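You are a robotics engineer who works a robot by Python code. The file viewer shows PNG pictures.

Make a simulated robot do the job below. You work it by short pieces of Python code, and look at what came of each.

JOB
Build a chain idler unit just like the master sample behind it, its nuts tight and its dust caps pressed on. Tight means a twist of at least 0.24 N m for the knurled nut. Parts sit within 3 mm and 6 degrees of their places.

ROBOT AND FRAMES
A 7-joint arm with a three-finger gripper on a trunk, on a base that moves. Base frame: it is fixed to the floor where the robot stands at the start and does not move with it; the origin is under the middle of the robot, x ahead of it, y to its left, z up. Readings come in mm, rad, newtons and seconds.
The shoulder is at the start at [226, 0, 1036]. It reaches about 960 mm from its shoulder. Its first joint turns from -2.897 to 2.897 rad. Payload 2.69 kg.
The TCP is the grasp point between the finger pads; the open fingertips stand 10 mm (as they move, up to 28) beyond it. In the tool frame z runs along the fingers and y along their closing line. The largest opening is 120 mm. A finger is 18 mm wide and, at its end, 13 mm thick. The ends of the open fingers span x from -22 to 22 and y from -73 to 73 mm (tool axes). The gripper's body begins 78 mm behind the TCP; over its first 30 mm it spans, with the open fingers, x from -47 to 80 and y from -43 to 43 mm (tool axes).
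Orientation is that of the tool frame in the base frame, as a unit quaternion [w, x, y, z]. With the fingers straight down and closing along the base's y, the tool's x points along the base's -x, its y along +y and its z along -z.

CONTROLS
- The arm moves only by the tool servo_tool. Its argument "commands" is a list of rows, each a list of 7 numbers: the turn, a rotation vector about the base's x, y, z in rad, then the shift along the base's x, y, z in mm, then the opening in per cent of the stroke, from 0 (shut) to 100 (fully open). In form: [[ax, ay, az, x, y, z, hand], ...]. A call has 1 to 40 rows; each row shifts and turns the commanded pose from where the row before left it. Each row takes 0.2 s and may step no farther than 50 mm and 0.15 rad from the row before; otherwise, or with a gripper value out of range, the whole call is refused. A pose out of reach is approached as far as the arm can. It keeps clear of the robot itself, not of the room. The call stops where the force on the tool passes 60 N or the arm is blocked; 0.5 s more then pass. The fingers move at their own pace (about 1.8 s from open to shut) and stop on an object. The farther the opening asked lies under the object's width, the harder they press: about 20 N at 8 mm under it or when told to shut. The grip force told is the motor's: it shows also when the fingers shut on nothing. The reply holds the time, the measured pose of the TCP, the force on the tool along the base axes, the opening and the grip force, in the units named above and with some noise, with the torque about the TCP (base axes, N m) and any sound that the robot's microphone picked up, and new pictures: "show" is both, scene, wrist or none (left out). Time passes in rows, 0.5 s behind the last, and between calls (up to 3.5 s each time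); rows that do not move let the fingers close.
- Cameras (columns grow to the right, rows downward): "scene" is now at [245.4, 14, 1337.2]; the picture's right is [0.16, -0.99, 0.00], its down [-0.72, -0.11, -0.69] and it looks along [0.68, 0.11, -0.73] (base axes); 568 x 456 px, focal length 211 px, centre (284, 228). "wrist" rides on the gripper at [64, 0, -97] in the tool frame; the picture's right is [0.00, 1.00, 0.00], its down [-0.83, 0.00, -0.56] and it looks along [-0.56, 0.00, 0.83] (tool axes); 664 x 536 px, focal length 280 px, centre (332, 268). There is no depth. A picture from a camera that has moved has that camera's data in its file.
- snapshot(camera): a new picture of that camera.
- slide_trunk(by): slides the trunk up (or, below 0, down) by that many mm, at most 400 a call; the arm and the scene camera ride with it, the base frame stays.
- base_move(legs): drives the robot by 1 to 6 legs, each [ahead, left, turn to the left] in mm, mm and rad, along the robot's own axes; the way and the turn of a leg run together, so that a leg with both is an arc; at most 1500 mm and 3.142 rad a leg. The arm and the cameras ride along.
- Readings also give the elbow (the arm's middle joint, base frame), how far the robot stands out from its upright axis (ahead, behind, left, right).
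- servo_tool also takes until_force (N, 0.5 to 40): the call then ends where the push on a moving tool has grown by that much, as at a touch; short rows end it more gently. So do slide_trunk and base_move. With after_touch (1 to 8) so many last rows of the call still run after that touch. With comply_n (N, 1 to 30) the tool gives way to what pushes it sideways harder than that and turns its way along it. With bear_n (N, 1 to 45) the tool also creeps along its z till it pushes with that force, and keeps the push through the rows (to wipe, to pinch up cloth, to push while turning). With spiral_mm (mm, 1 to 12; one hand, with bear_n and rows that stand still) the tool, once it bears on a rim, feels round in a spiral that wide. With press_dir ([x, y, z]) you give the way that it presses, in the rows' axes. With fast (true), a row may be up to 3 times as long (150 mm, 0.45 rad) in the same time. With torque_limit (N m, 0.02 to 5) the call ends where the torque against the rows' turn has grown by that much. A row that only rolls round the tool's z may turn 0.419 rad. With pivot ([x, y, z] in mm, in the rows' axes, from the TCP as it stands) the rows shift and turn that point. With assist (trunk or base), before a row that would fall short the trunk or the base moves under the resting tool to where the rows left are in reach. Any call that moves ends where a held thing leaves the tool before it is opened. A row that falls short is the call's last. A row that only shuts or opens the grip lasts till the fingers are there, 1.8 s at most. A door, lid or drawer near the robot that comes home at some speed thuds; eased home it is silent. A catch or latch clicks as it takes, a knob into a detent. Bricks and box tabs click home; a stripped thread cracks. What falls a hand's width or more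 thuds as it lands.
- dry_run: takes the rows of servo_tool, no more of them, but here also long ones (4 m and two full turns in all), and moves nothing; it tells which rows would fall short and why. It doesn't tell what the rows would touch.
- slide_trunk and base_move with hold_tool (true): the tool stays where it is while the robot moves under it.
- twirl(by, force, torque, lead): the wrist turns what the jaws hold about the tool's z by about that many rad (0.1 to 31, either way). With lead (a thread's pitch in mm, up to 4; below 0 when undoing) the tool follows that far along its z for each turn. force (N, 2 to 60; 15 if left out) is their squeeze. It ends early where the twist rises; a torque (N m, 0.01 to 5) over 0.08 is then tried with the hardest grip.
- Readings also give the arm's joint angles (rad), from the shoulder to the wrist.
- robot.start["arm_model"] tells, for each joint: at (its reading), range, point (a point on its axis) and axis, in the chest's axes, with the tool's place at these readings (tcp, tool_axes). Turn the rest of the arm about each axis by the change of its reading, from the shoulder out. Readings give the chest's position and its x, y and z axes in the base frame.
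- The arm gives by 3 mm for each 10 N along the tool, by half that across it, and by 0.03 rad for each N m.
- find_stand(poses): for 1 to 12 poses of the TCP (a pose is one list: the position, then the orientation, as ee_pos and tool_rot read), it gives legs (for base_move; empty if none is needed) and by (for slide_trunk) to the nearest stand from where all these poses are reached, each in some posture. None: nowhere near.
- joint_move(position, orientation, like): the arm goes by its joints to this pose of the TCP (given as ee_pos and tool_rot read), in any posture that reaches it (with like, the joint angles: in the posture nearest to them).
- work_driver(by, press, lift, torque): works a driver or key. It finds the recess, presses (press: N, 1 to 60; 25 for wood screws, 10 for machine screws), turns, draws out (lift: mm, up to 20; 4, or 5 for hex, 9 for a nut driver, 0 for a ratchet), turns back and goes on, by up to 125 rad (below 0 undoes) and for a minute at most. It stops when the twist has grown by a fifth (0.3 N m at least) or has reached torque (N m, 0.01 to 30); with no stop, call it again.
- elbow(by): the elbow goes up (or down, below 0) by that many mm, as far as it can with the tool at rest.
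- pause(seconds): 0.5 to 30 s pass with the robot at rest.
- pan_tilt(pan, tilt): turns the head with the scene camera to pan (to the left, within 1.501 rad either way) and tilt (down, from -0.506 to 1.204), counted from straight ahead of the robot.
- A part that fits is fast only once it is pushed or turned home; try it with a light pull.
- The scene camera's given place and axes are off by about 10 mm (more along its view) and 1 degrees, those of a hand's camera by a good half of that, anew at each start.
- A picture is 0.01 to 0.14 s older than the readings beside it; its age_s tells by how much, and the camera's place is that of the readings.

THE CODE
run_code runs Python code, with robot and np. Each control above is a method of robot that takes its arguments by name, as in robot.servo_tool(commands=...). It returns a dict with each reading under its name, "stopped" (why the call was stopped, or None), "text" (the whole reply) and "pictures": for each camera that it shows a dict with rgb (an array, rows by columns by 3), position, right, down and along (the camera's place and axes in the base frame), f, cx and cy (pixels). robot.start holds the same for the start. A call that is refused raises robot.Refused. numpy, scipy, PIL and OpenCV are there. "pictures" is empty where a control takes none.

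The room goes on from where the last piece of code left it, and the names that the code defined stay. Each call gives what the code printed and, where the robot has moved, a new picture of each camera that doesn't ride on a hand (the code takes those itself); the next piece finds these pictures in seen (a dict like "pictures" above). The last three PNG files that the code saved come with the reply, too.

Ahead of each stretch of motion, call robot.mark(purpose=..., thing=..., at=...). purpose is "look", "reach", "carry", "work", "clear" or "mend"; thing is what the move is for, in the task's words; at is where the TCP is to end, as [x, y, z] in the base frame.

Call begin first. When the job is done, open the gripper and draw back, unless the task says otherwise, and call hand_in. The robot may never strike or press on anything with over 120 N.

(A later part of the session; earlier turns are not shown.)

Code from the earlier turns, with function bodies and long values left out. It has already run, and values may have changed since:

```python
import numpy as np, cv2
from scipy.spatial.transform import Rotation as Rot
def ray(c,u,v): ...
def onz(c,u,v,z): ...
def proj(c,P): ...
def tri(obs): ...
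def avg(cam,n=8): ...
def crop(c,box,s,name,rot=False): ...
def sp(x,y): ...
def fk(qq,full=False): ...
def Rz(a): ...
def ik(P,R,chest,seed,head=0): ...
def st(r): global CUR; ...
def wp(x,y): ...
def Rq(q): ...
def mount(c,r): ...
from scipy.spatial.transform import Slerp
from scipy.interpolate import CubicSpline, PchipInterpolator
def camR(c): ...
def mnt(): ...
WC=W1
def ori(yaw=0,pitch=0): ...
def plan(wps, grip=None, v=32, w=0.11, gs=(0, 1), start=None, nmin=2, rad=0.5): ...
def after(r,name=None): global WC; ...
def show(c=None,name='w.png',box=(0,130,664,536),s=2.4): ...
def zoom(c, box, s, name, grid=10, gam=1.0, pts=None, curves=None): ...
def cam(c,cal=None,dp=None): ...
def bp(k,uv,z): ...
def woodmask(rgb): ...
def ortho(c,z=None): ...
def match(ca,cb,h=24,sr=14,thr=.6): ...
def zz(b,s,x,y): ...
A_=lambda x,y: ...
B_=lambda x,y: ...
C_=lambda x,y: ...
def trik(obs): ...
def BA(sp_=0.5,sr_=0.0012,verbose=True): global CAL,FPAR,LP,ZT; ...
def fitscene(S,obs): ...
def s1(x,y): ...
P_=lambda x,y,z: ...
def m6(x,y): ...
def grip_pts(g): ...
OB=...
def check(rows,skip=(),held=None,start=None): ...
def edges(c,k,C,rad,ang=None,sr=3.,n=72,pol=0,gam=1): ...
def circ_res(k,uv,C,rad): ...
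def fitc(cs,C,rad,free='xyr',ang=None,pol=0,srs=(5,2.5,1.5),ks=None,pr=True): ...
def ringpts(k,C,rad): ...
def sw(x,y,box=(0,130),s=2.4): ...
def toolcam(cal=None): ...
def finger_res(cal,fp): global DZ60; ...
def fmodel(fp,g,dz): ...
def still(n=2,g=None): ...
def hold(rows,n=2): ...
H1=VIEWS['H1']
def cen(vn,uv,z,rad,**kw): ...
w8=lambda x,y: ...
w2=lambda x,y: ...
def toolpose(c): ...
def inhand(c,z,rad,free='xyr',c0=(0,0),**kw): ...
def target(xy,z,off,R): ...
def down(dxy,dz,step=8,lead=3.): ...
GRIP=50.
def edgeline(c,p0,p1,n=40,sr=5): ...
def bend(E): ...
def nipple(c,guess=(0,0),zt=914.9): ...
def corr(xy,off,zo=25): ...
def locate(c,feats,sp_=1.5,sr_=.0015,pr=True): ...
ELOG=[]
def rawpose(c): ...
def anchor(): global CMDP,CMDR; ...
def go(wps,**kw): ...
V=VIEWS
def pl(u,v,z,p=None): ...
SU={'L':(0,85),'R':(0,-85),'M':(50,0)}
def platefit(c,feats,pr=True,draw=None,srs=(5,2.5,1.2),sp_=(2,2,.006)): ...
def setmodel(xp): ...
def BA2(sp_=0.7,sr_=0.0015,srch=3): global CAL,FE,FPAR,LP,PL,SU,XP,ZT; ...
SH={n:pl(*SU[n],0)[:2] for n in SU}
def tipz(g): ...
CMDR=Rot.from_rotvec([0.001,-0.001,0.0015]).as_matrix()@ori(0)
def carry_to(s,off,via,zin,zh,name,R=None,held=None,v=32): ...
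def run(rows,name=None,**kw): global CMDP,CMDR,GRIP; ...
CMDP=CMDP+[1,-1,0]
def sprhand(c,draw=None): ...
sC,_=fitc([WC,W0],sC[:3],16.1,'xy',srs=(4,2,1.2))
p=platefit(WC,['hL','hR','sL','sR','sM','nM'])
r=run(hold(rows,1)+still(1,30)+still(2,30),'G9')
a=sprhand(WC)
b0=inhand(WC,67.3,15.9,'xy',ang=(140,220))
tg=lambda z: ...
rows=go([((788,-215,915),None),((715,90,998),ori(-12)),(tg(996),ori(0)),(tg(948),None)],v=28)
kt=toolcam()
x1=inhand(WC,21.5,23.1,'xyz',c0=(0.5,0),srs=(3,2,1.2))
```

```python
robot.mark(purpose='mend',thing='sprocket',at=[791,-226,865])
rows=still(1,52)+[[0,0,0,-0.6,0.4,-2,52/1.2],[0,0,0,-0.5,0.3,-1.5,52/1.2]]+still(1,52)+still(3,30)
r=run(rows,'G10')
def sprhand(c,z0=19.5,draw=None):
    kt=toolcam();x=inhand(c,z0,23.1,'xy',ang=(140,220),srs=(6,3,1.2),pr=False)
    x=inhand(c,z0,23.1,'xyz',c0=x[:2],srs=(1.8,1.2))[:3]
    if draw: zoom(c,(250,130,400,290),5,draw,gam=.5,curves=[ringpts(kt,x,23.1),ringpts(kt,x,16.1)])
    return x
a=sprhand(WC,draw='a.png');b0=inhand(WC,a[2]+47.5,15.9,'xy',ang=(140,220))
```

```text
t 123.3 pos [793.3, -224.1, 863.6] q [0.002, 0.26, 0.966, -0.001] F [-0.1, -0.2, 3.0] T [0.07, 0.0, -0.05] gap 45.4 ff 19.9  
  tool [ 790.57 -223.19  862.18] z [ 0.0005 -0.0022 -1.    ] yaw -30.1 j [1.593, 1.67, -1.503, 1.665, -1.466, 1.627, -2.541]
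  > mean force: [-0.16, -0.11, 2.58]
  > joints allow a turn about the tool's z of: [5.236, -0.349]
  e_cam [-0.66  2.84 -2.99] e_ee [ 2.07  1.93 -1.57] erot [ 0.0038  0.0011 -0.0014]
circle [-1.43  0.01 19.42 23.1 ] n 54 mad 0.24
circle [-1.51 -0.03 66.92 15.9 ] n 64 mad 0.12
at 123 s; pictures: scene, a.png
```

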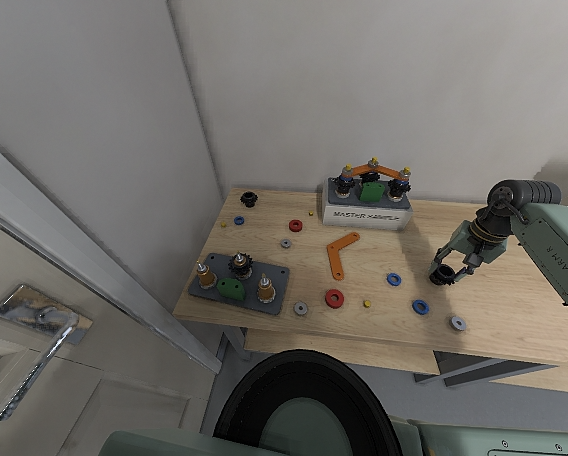

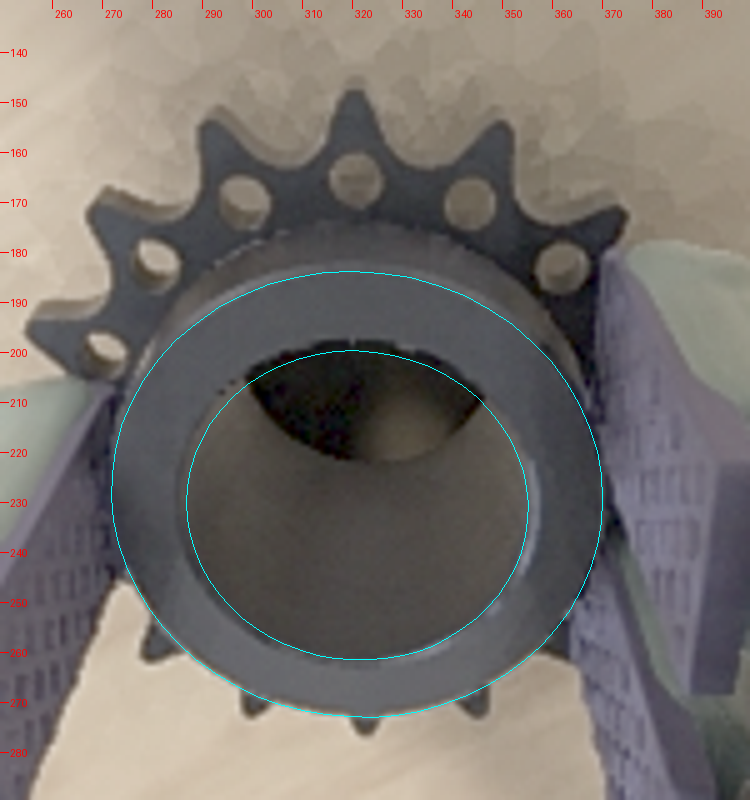

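```python
a=inhand(WC,17.3,23.1,'xy',ang=(140,220),srs=(4,2,1.2));b0=inhand(WC,65,15.9,'xy',ang=(140,220))
robot.mark(purpose='carry',thing='sprocket',at=[665,249,889])
tg=lambda z:target(SH['R'],z,(a+b0)/2,ori(0))
rows=go([((788,-215,915),None),((715,90,998),ori(-12)),(tg(995),ori(0)),(tg(946),None)],v=28)
r=run(hold(rows),'H10');show()
a=inhand(WC,17.3,23.1,'xy',ang=(140,220),srs=(4,2,1.2))
p=platefit(WC,['hL','sL','nL','nR','gL','gR'])
d=corr(pl(*SU['R'],0,p)[:2],a,65);print(d)
```

```text
circle [ 0.18 -0.05 17.3  23.1 ] n 66 mad 0.13
circle [-0.64  0.05 65.   15.9 ] n 65 mad 0.12
t 128.4 pos [664.7, 252.2, 944.4] q [-0.001, 0.0, 1.0, 0.003] F [-0.6, 0.4, -2.4] T [-0.01, 0.01, -0.02] gap 45.4 ff 19.8  
  tool [664.1  252.96 943.36] z [-0.0023  0.006  -1.    ] yaw -0.09 j [0.934, 1.902, -1.187, 2.435, -1.066, 1.548, -1.581]
  > mean force: [0.07, 0.32, -3.1]
  > joints allow a turn about the tool's z of: [4.712, -1.571]
  e_cam [-0.22  3.6  -2.64] e_ee [ 0.38  2.84 -1.6 ] erot [ 0.006   0.0023 -0.0016]
circle [ 0.14 -0.01 17.3  23.1 ] n 66 mad 0.19
plate [669.7913 335.4021  -0.069 ] [0.2871 0.0008 0.0006] {'hL': (36, 0.19), 'sL': (34, 0.11), 'nL': (36, 0.54), 'nR': (18, 0.38), 'gL': (36, 0.11), 'gR': (36, 0.32)} tool [664.04 253.04 943.61]
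[ 0.21043686 -2.86504111]
at 128 s; pictures: scene, w.png
```

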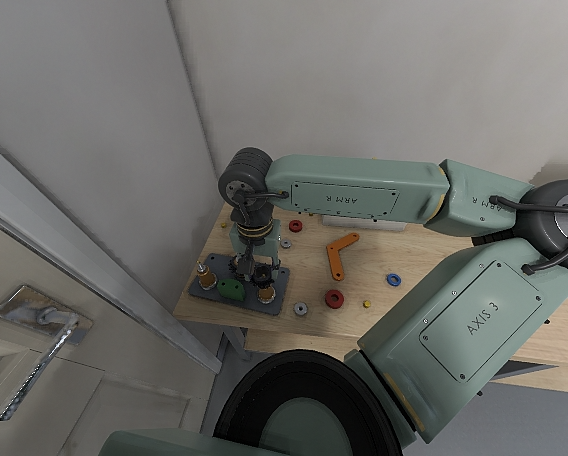

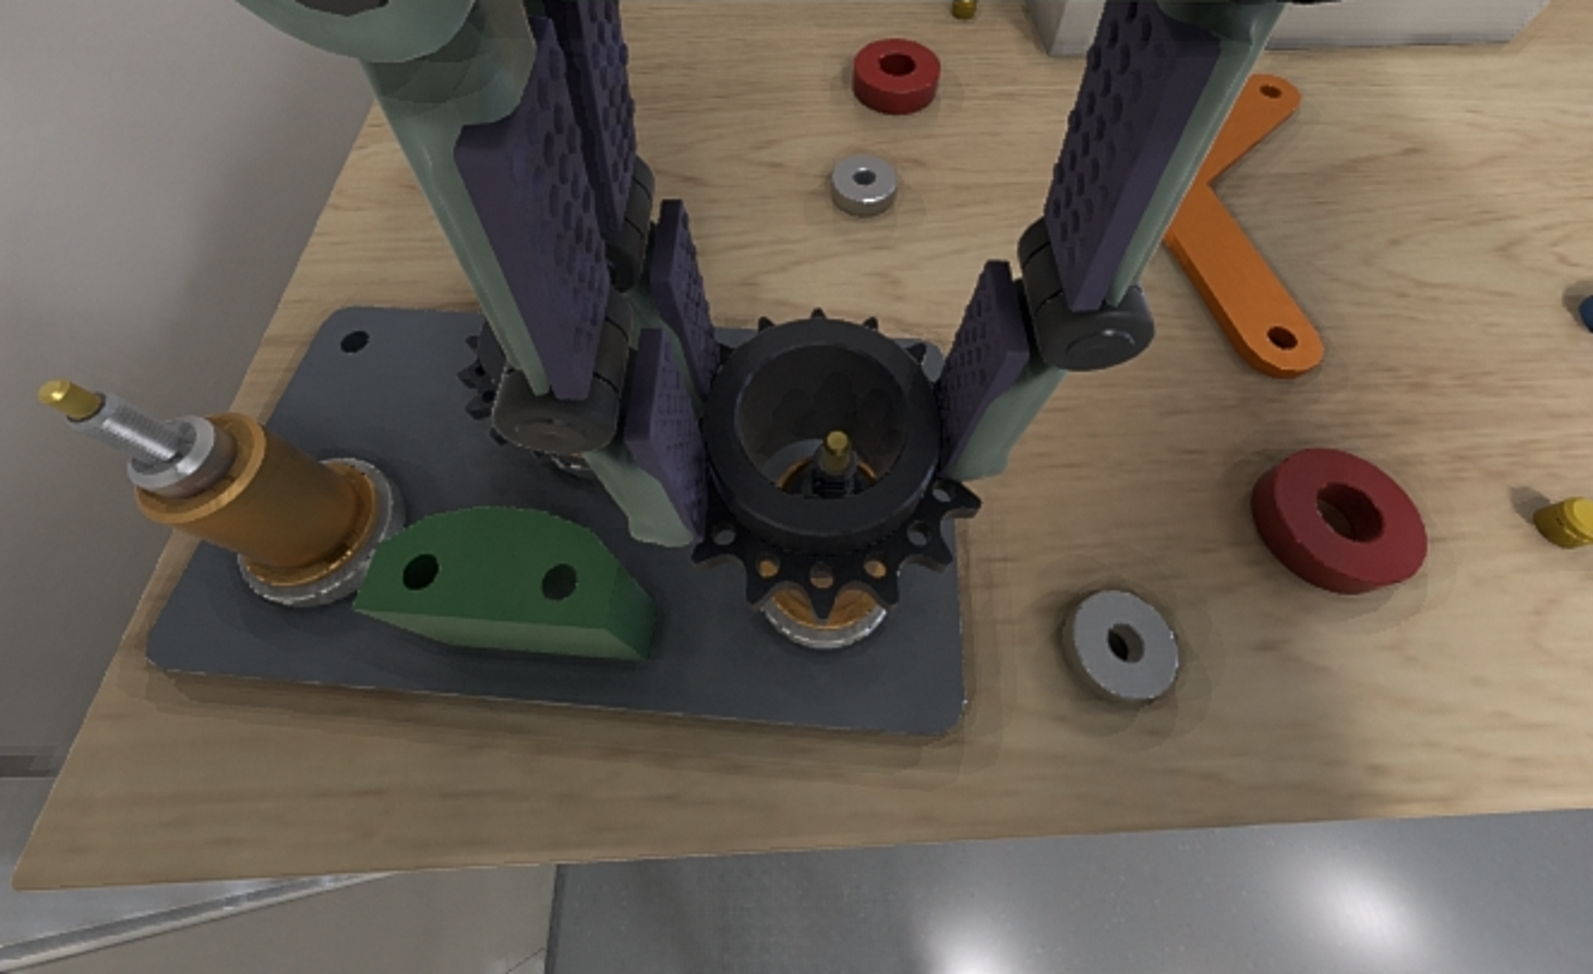

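```python
def run(rows,name=None,**kw):
    global GRIP,CMDP,CMDR
    r=robot.servo_tool(commands=rows,show='wrist',**kw);GRIP=rows[-1][6]
    after(r,name);P,R=rawpose(WC)
    for x in rows: CMDP=CMDP+np.array(x[3:6]);CMDR=Rot.from_rotvec(x[:3]).as_matrix()@CMDR
    e=P-CMDP;e2=np.array(r['ee_pos'])-CMDP;er=Rot.from_matrix(R@CMDR.T).as_rotvec()
    print('  e_cam',e.round(2),'e_ee',e2.round(2),'erot',er.round(4));ELOG.append((name,CMDP.copy(),e,e2,er))
    if r['stopped'] or 'bear_n' in kw or np.linalg.norm(e+e2)/2>6: anchor()
    else:
        g=0.5 if 'comply_n' in kw else 0.2
        CMDP=CMDP+np.array([g,g,.2])*(e+e2)/2;CMDR=Rot.from_rotvec(er*.25).as_matrix()@CMDR
    return r
def down2(d,dz,step=8):
    n=max(1,int(np.ceil((dz-6)/step)))
    return [[0,0,0,float(d[0]*.6),float(d[1]*.6),-1,GRIP],[0,0,0,float(d[0]*.4),float(d[1]*.4),-1.5,GRIP],[0,0,0,0,0,-3.5,GRIP]]+[[0,0,0,0,0,-float((dz-6)/n),GRIP] for _ in range(n)]
P,R=toolpose(WC)
r=run(down2((0,-2.8),P[2]-(871.9+17.3-0.6)),'I17',until_force=9,comply_n=2);show()
if toolpose(WC)[0][2]<891:
    robot.mark(purpose='clear',thing='sprocket',at=[665,249,950])
    r=run(still(1,58),'I18')
    p=platefit(WC,['hL','sR','nR','gL','gR']);fitc(WC,pl(*SU['R'],871,p),23.1,'z',ang=(130,230),srs=(3,2,1.2))
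```

```text
t 131.4 pos [665.5, 249.6, 889.3] q [-0.001, 0.0, 1.0, 0.002] F [-0.8, -1.0, 0.5] T [-0.06, 0.02, 0.01] gap 45.4 ff 19.3  
  tool [664.47 249.51 889.46] z [-0.0007  0.0047 -1.    ] yaw -0.12 j [0.925, 1.855, -1.342, 2.499, -1.22, 1.473, -1.552]
  > joints allow a turn about the tool's z of: [4.538, -1.571]
  e_cam [ 0.07 -0.28  0.59] e_ee [ 1.1  -0.18  0.43] erot [-0.0013 -0.0015 -0.0005]
t 132.0 pos [664.0, 249.4, 887.7] q [-0.001, 0.0, 1.0, 0.002] F [0.6, 0.2, -0.8] T [-0.01, 0.01, 0.02] gap 57.9 ff 0.0  
  tool [665.42 249.66 888.13] z [-0.001   0.0034 -1.    ] yaw -0.05 j [0.923, 1.854, -1.346, 2.499, -1.222, 1.471, -1.552]
  > mean force: [-0.27, -0.02, 0.67]
  > joints allow a turn about the tool's z of: [4.538, -1.571]
  e_cam [ 0.73 -0.01 -0.84] e_ee [-0.69 -0.27 -1.27] erot [-0.0022 -0.0009  0.0009]
plate [671.4002 333.799   -0.0749] [ 0.3118 -0.0009 -0.0006] {'hL': (35, 0.69), 'sR': (35, 0.12), 'nR': (36, 0.18), 'gL': (36, 0.13), 'gR': (35, 0.27)} tool [665.48 249.57 888.49]
circle [665.04 249.03 873.18  23.1 ] n 63 mad 0.55
at 132 s; pictures: scene, w.png
```

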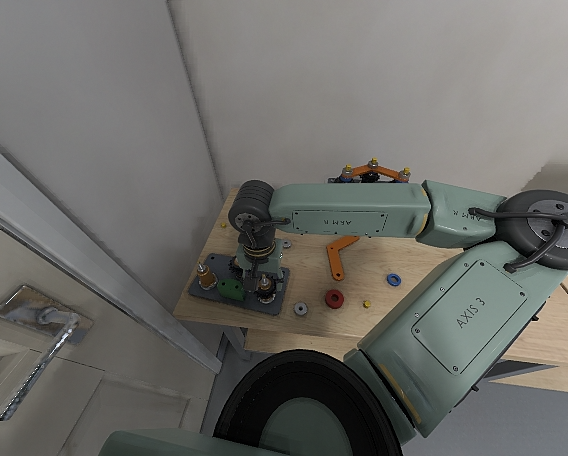

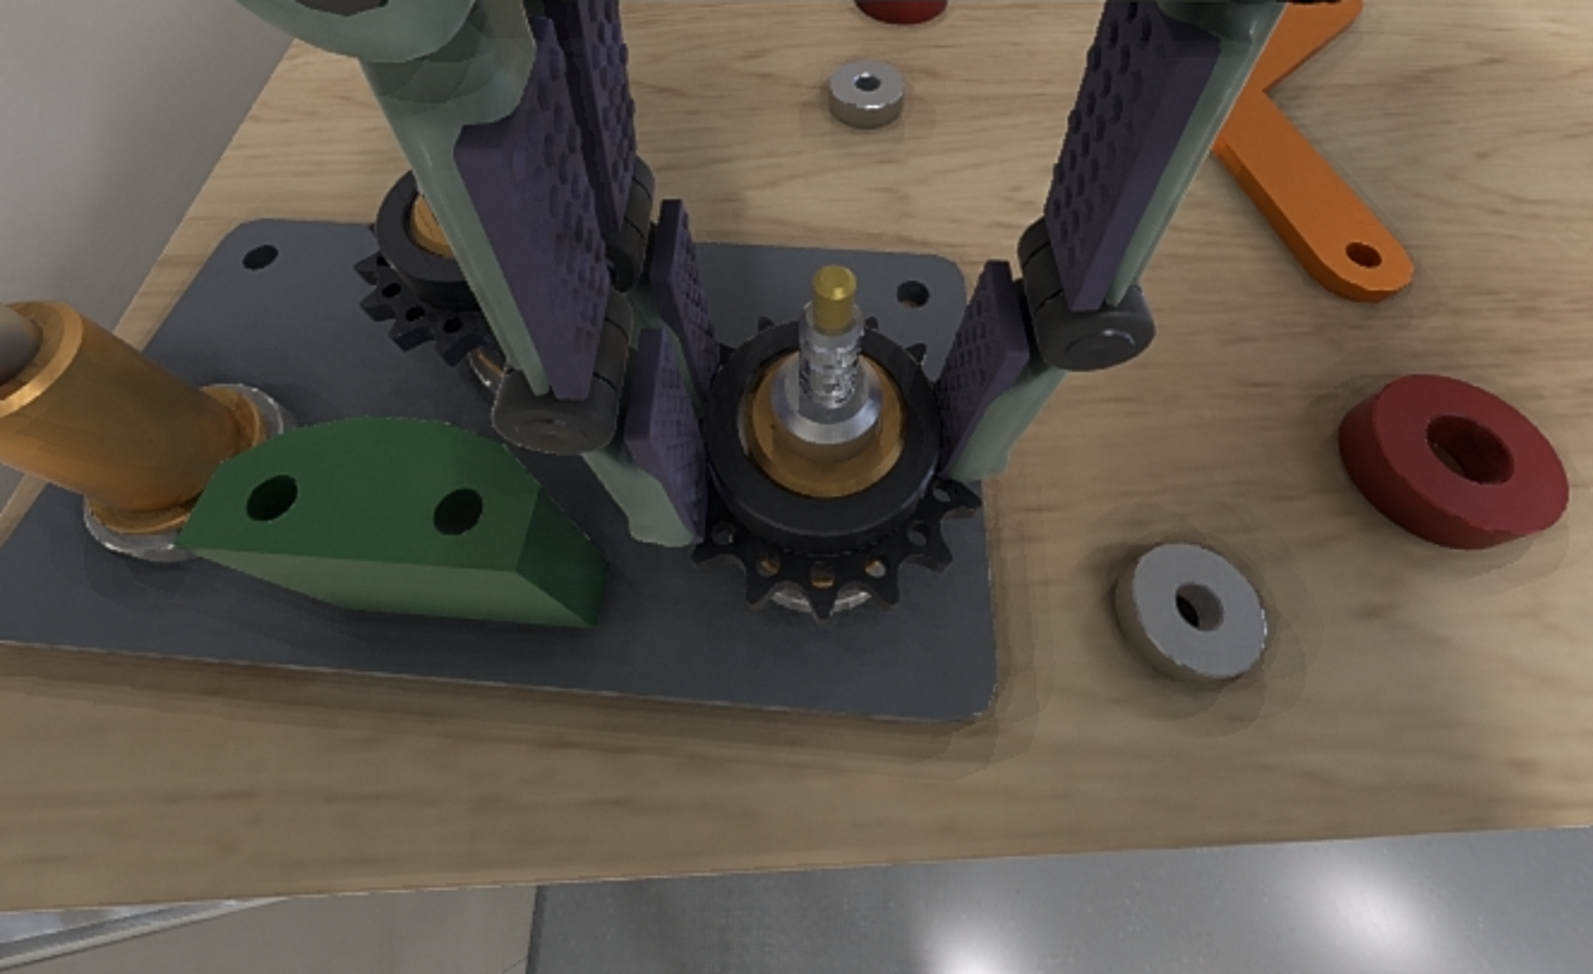

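```python
OB['spR']=(*SH['R'],34,860);OB['hubR']=(*SH['R'],23,872)
sA,_=fitc([V['G4'],V['G5'],H1],[1028,398,847],16.1,'xy',srs=(3,2,1.2))
rows=go([((CMDP[0],CMDP[1],952),None),((800,300,965),None),((sA[0]-3,sA[1]-1,908),ori(0)),((sA[0],sA[1],865),None)],grip=60)
check(rows,skip=['sprA'])
robot.mark(purpose='reach',thing='sprocket',at=[1028,398,865])
r=run(hold(rows,1)+still(1,30)+still(2,30),'G11');show(s=1.6)
zt_=(toolpose(WC)[0][2]+r['ee_pos'][2])/2-847
a=inhand(WC,zt_,23.1,'xy',ang=(140,220),srs=(6,3,1.2));b0=inhand(WC,zt_+47.7,15.9,'xy',ang=(140,220))
```

```text
circle [1027.56  397.81  847.     16.1 ] n 148 mad 0.34
rows 18 clear [((5.8, 0), 'hubR'), ((6.5, 0), 'spR'), ((12.0, 0), 'guide-18'), ((12.8, 0), 'buR'), ((18.3, 0), 'spM'), ((19.0, 0), 'shR'), ((21.0, 5), 'shM')] every row is in reach
t 137.1 pos [1029.2, 397.5, 863.7] q [-0.001, -0.001, 1.0, -0.004] F [0.5, -1.0, 2.0] T [-0.01, 0.0, 0.01] gap 45.4 ff 20.0  
  tool [1029.06  397.34  865.26] z [-0.0017 -0.006  -1.    ] yaw 0.2 j [0.065, 1.712, -1.655, 0.909, -1.41, 1.597, -2.306]
  > mean force: [0.02, -0.3, 0.45]
  > joints allow a turn about the tool's z of: [5.411, -0.698]
  e_cam [ 1.51 -0.47  0.26] e_ee [ 1.64 -0.31 -1.3 ] erot [-0.006   0.0017  0.0035]
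circle [ 1.1   0.06 17.48 23.1 ] n 67 mad 0.2
circle [ 0.18  0.24 65.18 15.9 ] n 72 mad 0.11
at 137 s; pictures: scene, w.png
```

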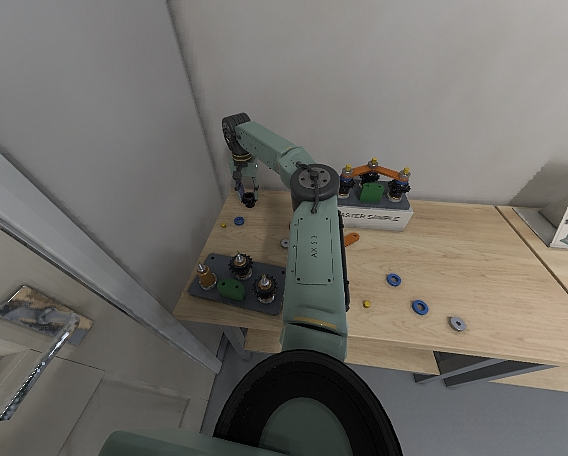

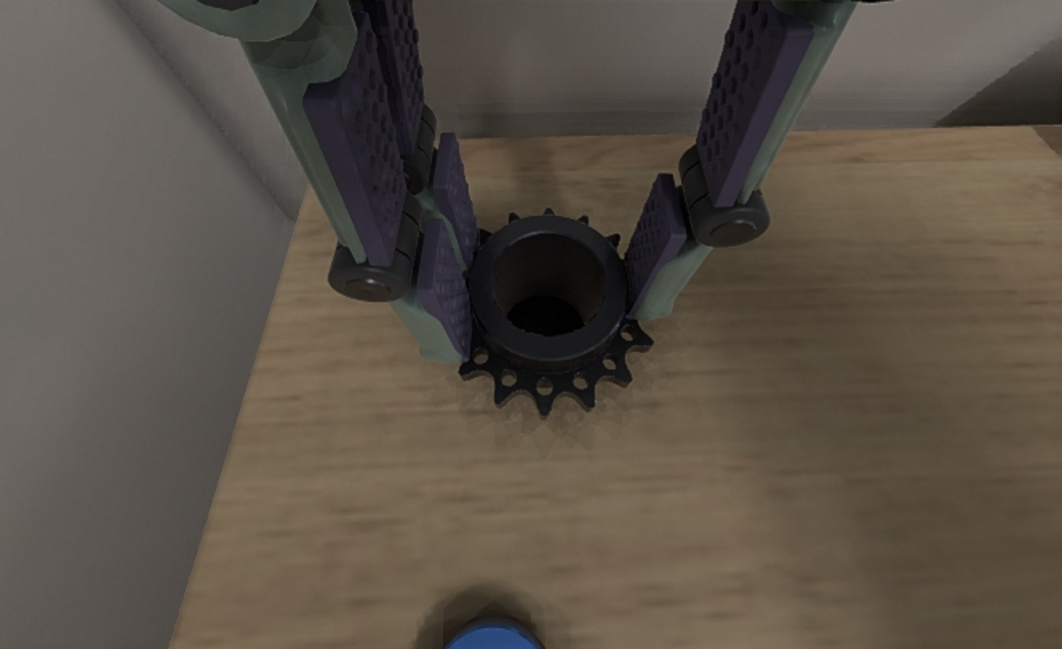

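```python
del OB['sprA']
robot.mark(purpose='carry',thing='sprocket',at=[676,419,889])
tg=lambda z:target(SH['L'],z,(0.6,0.1),ori(0))
rows=go([((1018,398,905),None),((790,415,998),None),(tg(995),ori(0)),(tg(947),None)],v=28);check(rows,skip=['shL','buL'],held=(34,66))
r=run(hold(rows),'H11');show()
a=inhand(WC,zt_,23.1,'xy',ang=(140,220),srs=(4,2,1.2))
p=platefit(WC,['hR','sR','nL','nM','gL','gR'])
d=corr(pl(*SU['L'],0,p)[:2],(a[0]-.4,a[1]),65);print(d)
```

```text
rows 18 clear [((3.9, 0), 'table')] every row is in reach
t 139.0 pos [949.3, 403.2, 957.9] q [0.003, -0.003, 1.0, -0.003] F [0.4, -0.7, -0.2] T [0.0, 0.01, -0.02] gap 30.0 ff 0.1 STOP stopped in row 8: the held thing left the tool; the commanded pose is now the measured one
  tool [949.25 403.62 957.75] z [ 0.0045 -0.0051 -1.    ] yaw 0.19 j [0.204, 1.864, -1.539, 1.262, -1.307, 1.691, -2.07]
  > joints allow a turn about the tool's z of: [5.061, -0.873]
  > stopped in row 8: the held thing left the tool; the commanded pose is now the measured one
  e_cam [272.21 -15.24  10.75] e_ee [272.26 -15.66  10.9 ] erot [-0.0051 -0.0045  0.0033]
circle [-0.43 -0.53 17.48 23.1 ] n 18 mad 0.32
plate [670.4971 334.1599  -0.07  ] [0. 0. 0.] {} tool [949.25 403.62 957.75]
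[-273.9367411    16.19814063]
at 139 s; pictures: scene, w.png
```

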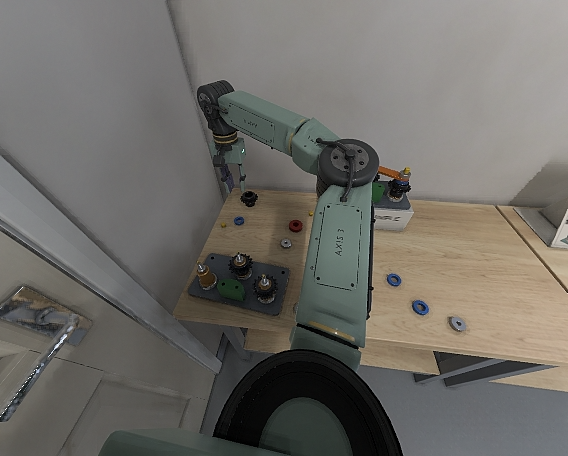

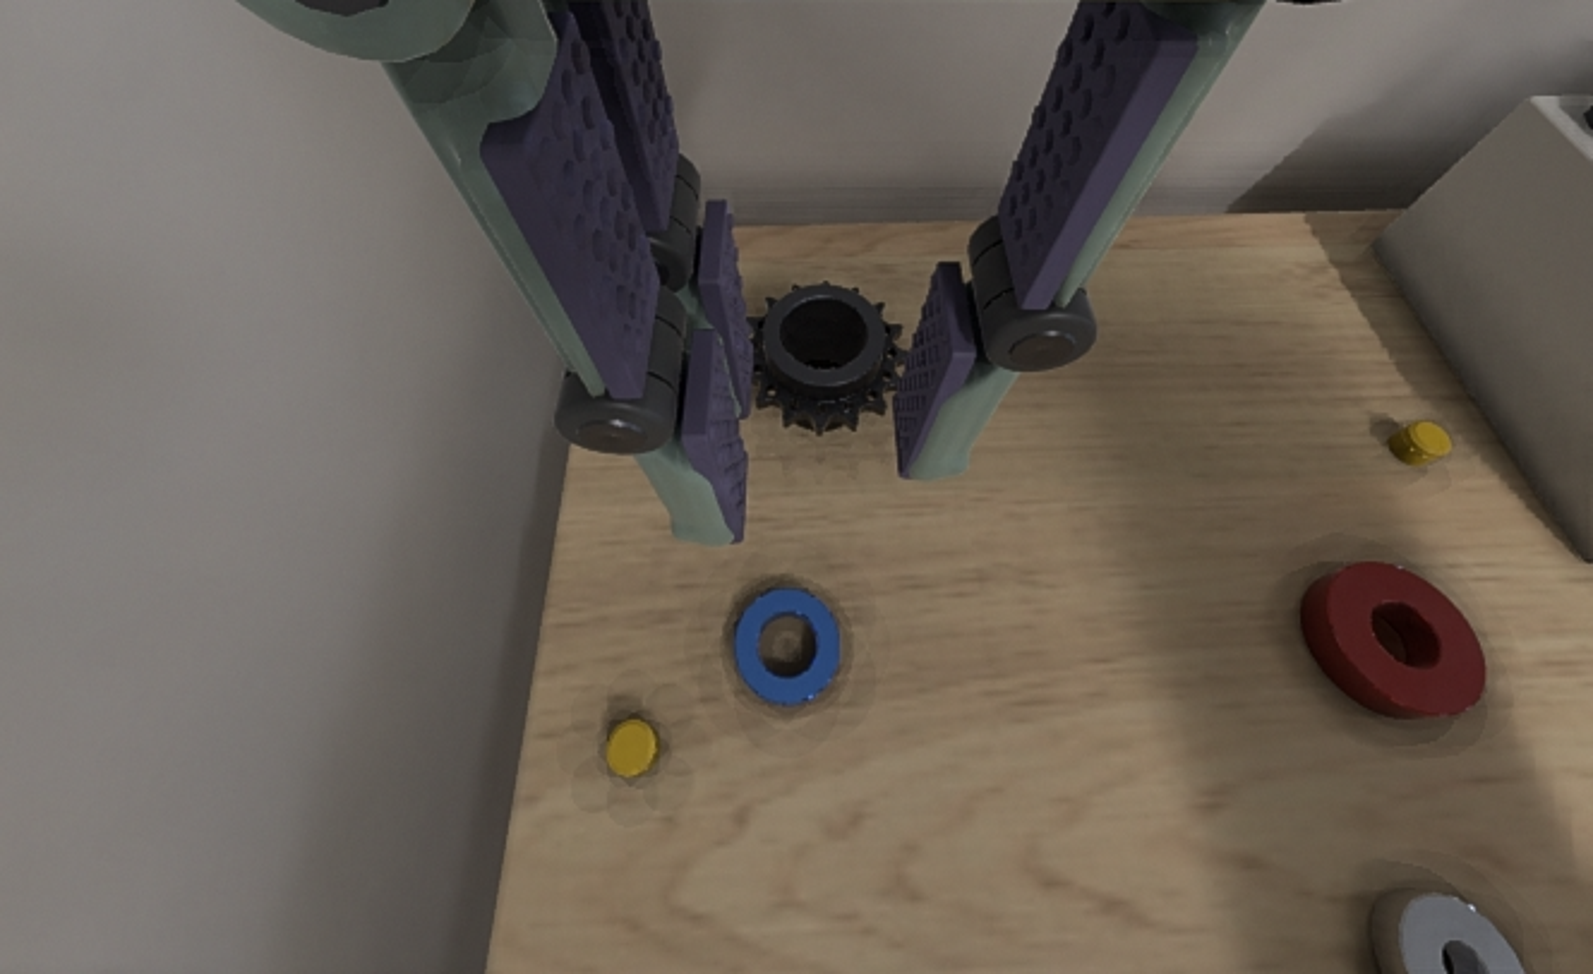

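```python
print(r['text'])
c=WC;k=cam(c)
sA2,_=fitc(c,bp(k,sw(824,335),847),23.1,'xy',srs=(3,2,1.2));fitc(c,sA2[:3],16.1,'xy',srs=(2,1.2))
bl1,_=fitc(c,bp(k,sw(787,646),810),10.3,'xyr',srs=(3,2,1.2));fitc(c,bl1[:3],18,'xyr',srs=(3,2,1.2))
zoom(V['G11'],(240,120,420,300),6,'a.png',gam=.5);zoom(c,(270,210,370,300),8,'w.png',gam=.5)
zoom(V['G10'],(240,120,420,300),6,'b.png',gam=.5)
```

```text
time: 139.0
ee_pos: [949.3, 403.2, 957.9]
tool_rot: [0.003, -0.003, 1.0, -0.003]
force: [0.4, -0.7, -0.2]
ft_torque: [0.0, 0.01, -0.02]
finger_gap: 30.0
finger_force: 0.1
joint angles: [0.204, 1.864, -1.539, 1.262, -1.307, 1.691, -2.07]
elbow: [750.2, 108.5, 1143.4]
joints allow a turn about the tool's z of: [5.061, -0.873]
trunk travel left (down, up): [-615.0, -2.0]
robot x, y, heading: [180.5, 143.5, -0.002]
stands out: [819.0, 306.0, 312.0, 306.0]
chest position: [302.8, 142.8, 1038.6]
chest axes: [[1.0, -0.0013, 0.0001], [0.0013, 1.0, 0.0], [-0.0001, 0.0, 1.0]]
head pan, tilt: [0.155, 0.812]
stopped in row 8: the held thing left the tool; the commanded pose is now the measured one
circle [1030.79  398.21  847.     23.1 ] n 62 mad 0.2
circle [1030.95  398.23  847.     16.1 ] n 72 mad 0.2
circle [928.91 410.86 810.    10.25] n 70 mad 0.17
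circle [928.84 410.69 810.    17.79] n 72 mad 0.23
at 139 s; pictures: a.png, w.png, b.png
```

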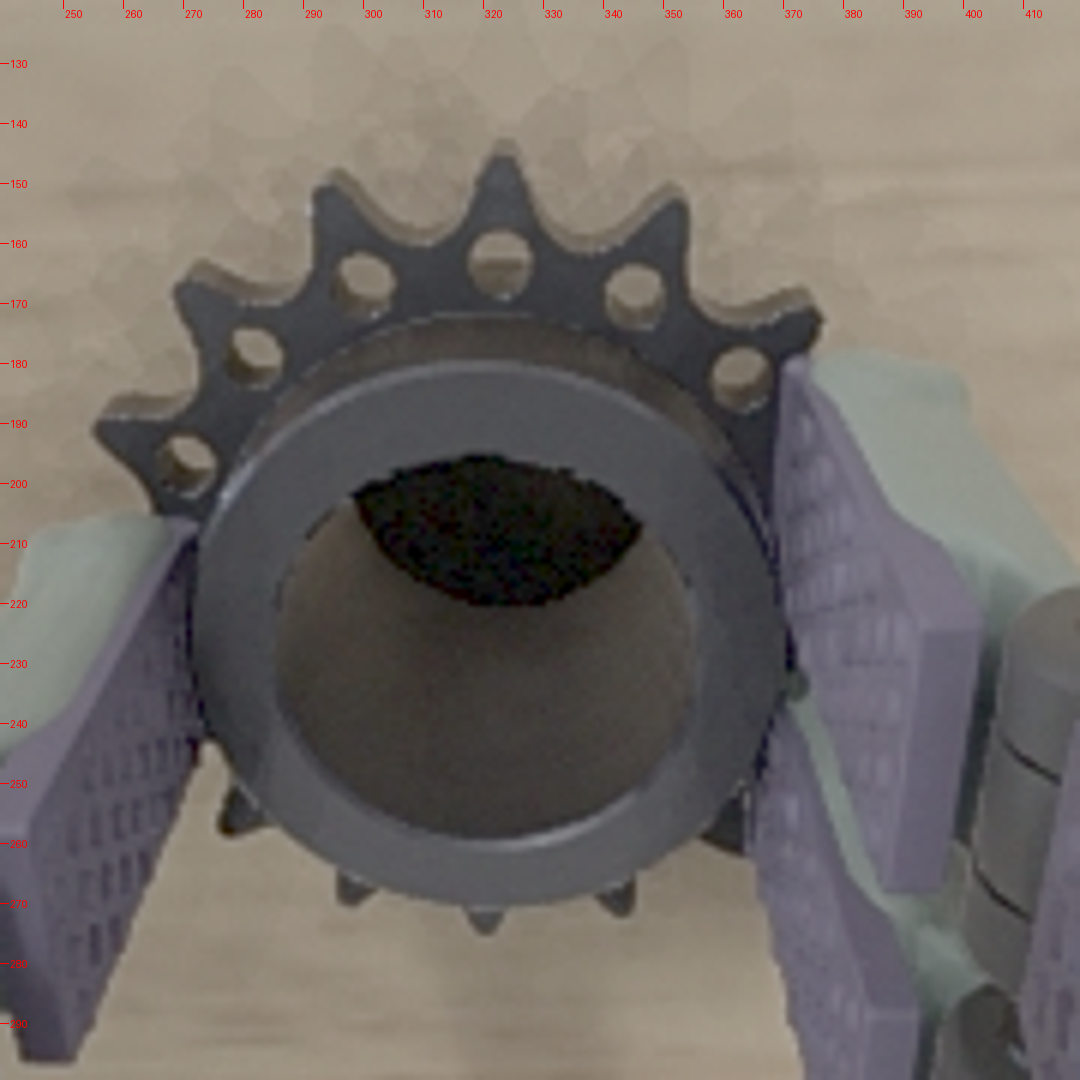

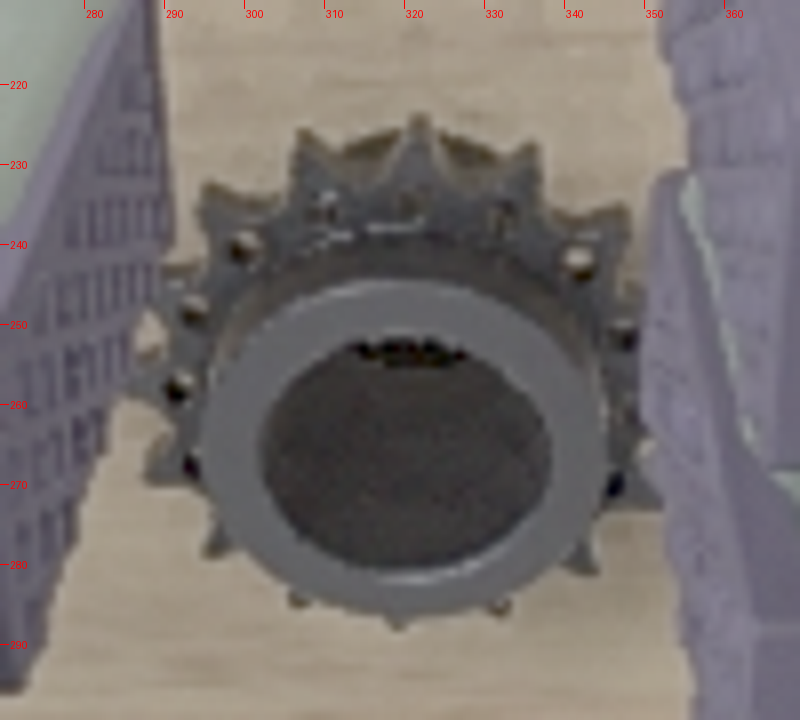

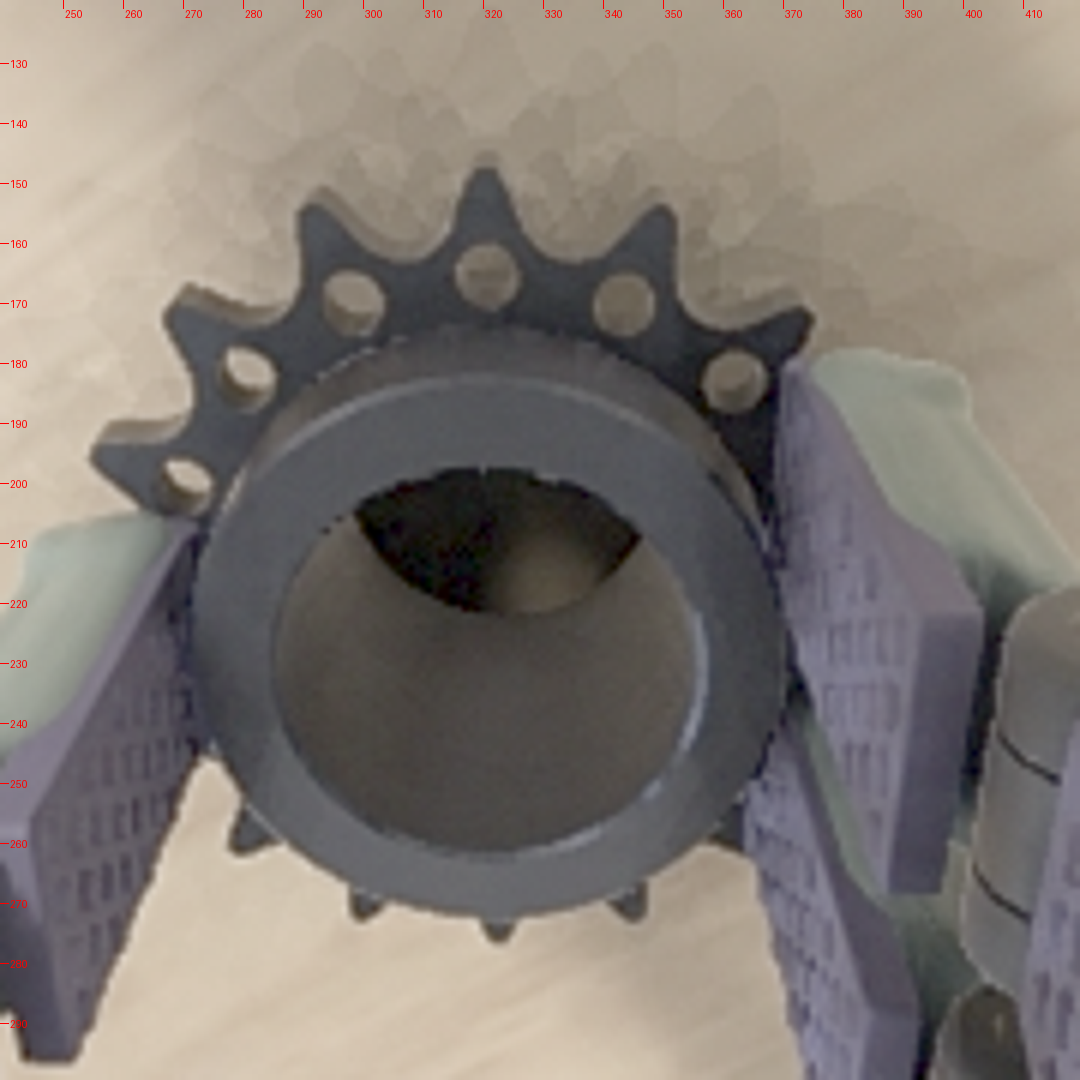

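```python
robot.mark(purpose='mend',thing='sprocket',at=[1030,398,864])
OB['sprA']=(sA2[0],sA2[1],34,848)
rows=go([((sA2[0]-2,sA2[1],912),ori(0)),((sA2[0]-0.8,sA2[1],864),None)],grip=60,gs=(0,.4),v=20)
check(rows,skip=['sprA'])
r=run(hold(rows,1)+still(1,30)+still(2,30),'G12')
zt_=(toolpose(WC)[0][2]+r['ee_pos'][2])/2-847
a=inhand(WC,zt_,23.1,'xy',ang=(140,220),srs=(6,3,1.2))
show(s=1.6)
```

```text
rows 9 clear [] every row is in reach
t 142.7 pos [1030.0, 396.3, 867.1] q [0.001, -0.001, 1.0, 0.002] F [0.2, -0.1, 2.2] T [-0.01, 0.0, 0.04] gap 45.4 ff 19.1  
  tool [1029.5   396.96  867.43] z [-0.0003  0.0024 -1.    ] yaw 0.23 j [0.072, 1.712, -1.641, 0.909, -1.414, 1.599, -2.311]
  > mean force: [0.19, 0.28, 0.8]
  > joints allow a turn about the tool's z of: [5.411, -0.698]
  e_cam [-0.49 -1.25  3.43] e_ee [ 0.01 -1.91  3.1 ] erot [0.0024 0.0003 0.0041]
circle [-0.56 -0.04 20.27 23.1 ] n 65 mad 0.22
at 143 s; pictures: scene, w.png
```

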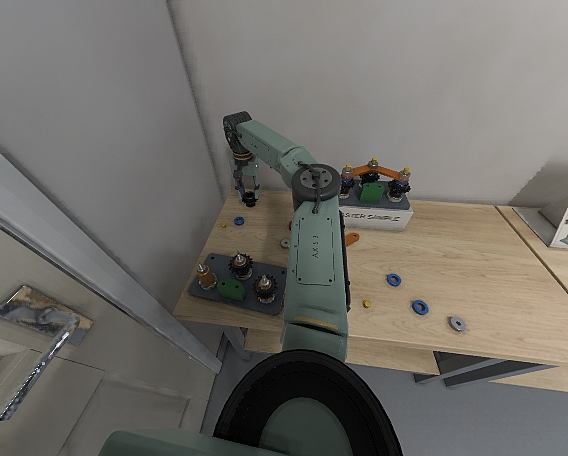

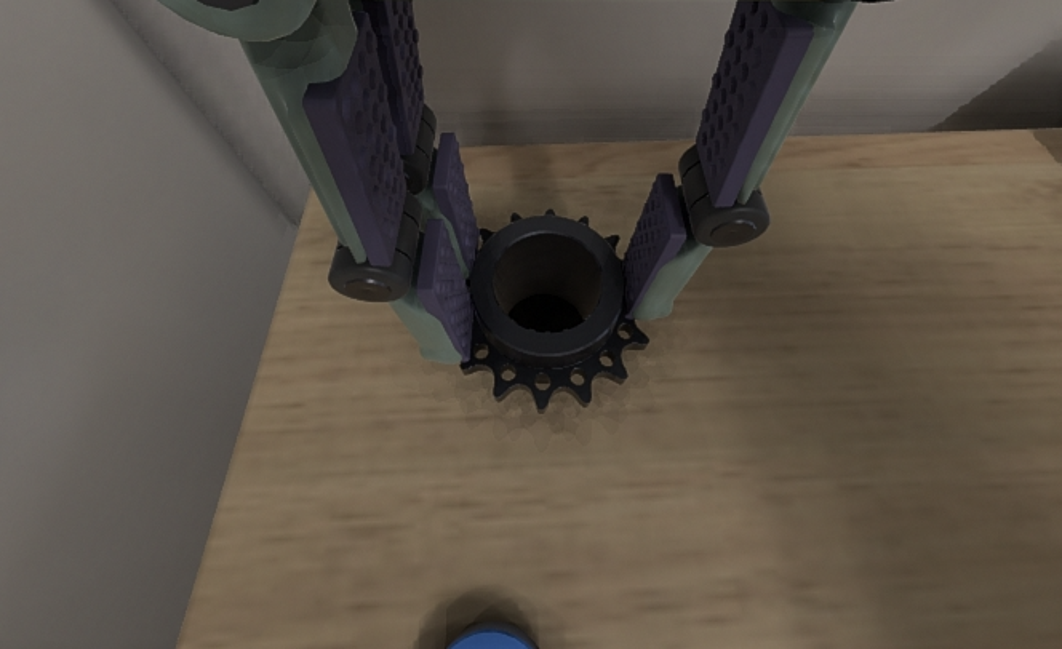

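```python
robot.mark(purpose='carry',thing='sprocket',at=[676,419,892])
rows=[[0,0,0,0,0,float(z),GRIP] for z in (1.5,2.5,3.5,4,4,3)]
r=run(hold(rows,3),'G13')
a=inhand(WC,zt_,23.1,'xy',ang=(140,220),srs=(6,3,1.2));print(np.abs(WC['rgb'][190:280,275:370].astype(int)-V['G12']['rgb'][190:280,275:370]).mean())
```

```text
t 144.6 pos [1029.9, 397.8, 884.1] q [0.001, -0.001, 1.0, 0.002] F [-0.3, -0.3, -1.6] T [0.0, -0.02, -0.01] gap 45.4 ff 19.8  
  tool [1030.45  396.85  883.95] z [-0.0016  0.0036 -1.    ] yaw 0.1 j [0.061, 1.733, -1.632, 0.89, -1.405, 1.625, -2.318]
  > mean force: [-0.18, 0.45, -3.1]
  > joints allow a turn about the tool's z of: [5.411, -0.698]
  e_cam [ 0.51 -1.04  0.8 ] e_ee [-0.04 -0.09  0.95] erot [0.003  0.0015 0.0008]
circle [-0.55 -0.08 20.27 23.1 ] n 65 mad 0.16
11.545692007797271
at 145 s; pictures: scene
```

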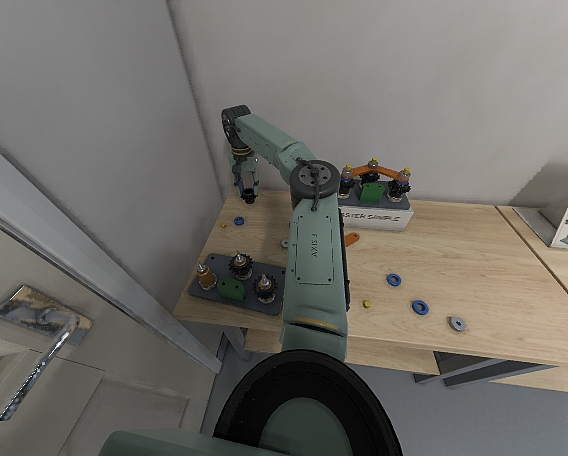

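```python
def plan(wps,grip=None,v=32,w=0.11,gs=(0,1),start=None,nmin=2,ramp=2.):
    P0,R0=start if start is not None else toolpose(WC)
    Ps=[P0]+[np.array(p,float) for p,_ in wps];Rs=[R0]
    for _,R in wps: Rs.append(Rs[-1] if R is None else R)
    seg=[max(np.linalg.norm(Ps[i+1]-Ps[i])/v,Rot.from_matrix(Rs[i+1]@Rs[i].T).magnitude()/w,1e-3) for i in range(len(wps))]
    s=np.r_[0,np.cumsum(seg)];L=s[-1];n=nmin
    while True:
        vel=np.minimum(1,np.minimum((np.arange(n)+.7)/ramp,(n-np.arange(n)-.5)/2.6))
        if vel.sum()>=L: break
        n+=1
    u=np.r_[0,np.cumsum(vel)];u=np.minimum(u/u[-1]*L,L)
    f=PchipInterpolator(s,np.array(Ps)) if len(wps)>1 else (lambda x:Ps[0]+np.outer(x/L,Ps[1]-Ps[0]))
    PP=f(u);RR=Slerp(s,Rot.from_matrix(np.array(Rs)))(u)
    g1=GRIP if grip is None else grip/1.2
    rows=[]
    for i in range(n):
        a=np.clip(((i+1)/n-gs[0])/(gs[1]-gs[0]),0,1)
        rows.append([*map(float,(RR[i+1]*RR[i].inv()).as_rotvec()),*map(float,PP[i+1]-PP[i]),float(GRIP+(g1-GRIP)*a)])
    return rows
del OB['sprA']
tg=lambda z:target(SH['L'],z,(-0.8,0),ori(0))
rows=go([((800,413,996),None),(tg(998),ori(0)),(tg(950),None)],v=26,ramp=5);check(rows,skip=['shL','buL'],held=(34,69))
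r=run(hold(rows),'H12');show()
a=inhand(WC,zt_,23.1,'xy',ang=(140,220),srs=(4,2,1.2))
p=platefit(WC,['hR','sR','nL','nM','gL','gR'])
d=corr(pl(*SU['L'],0,p)[:2],(a[0]-.4,a[1]),68);print(d)
```

```text
rows 21 clear [((16.5, 0), 'table')] every row is in reach
t 149.3 pos [676.1, 419.6, 952.0] q [0.001, -0.001, 1.0, 0.001] F [0.4, 0.5, -3.2] T [-0.01, 0.01, -0.01] gap 45.4 ff 20.0  
  tool [675.83 420.9  952.49] z [-0.0008  0.0036 -1.    ] yaw 0.17 j [0.339, 1.915, -1.332, 2.114, -1.155, 1.585, -1.325]
  > mean force: [-0.53, 0.32, -2.99]
  > joints allow a turn about the tool's z of: [4.363, -1.745]
  e_cam [0.19 1.94 2.49] e_ee [0.46 0.64 2.  ] erot [0.0036 0.0008 0.0029]
circle [-0.58 -0.   20.27 23.1 ] n 64 mad 0.18
plate [671.1649 334.1977  -0.0716] [ 0.8742 -0.0005  0.    ] {'hR': (36, 0.12), 'sR': (36, 0.22), 'nL': (30, 0.53), 'nM': (36, 0.21), 'gL': (36, 0.24), 'gR': (36, 0.15)} tool [675.83 420.86 953.36]
[ 0.49640815 -2.07835957]
at 149 s; pictures: scene, w.png
```

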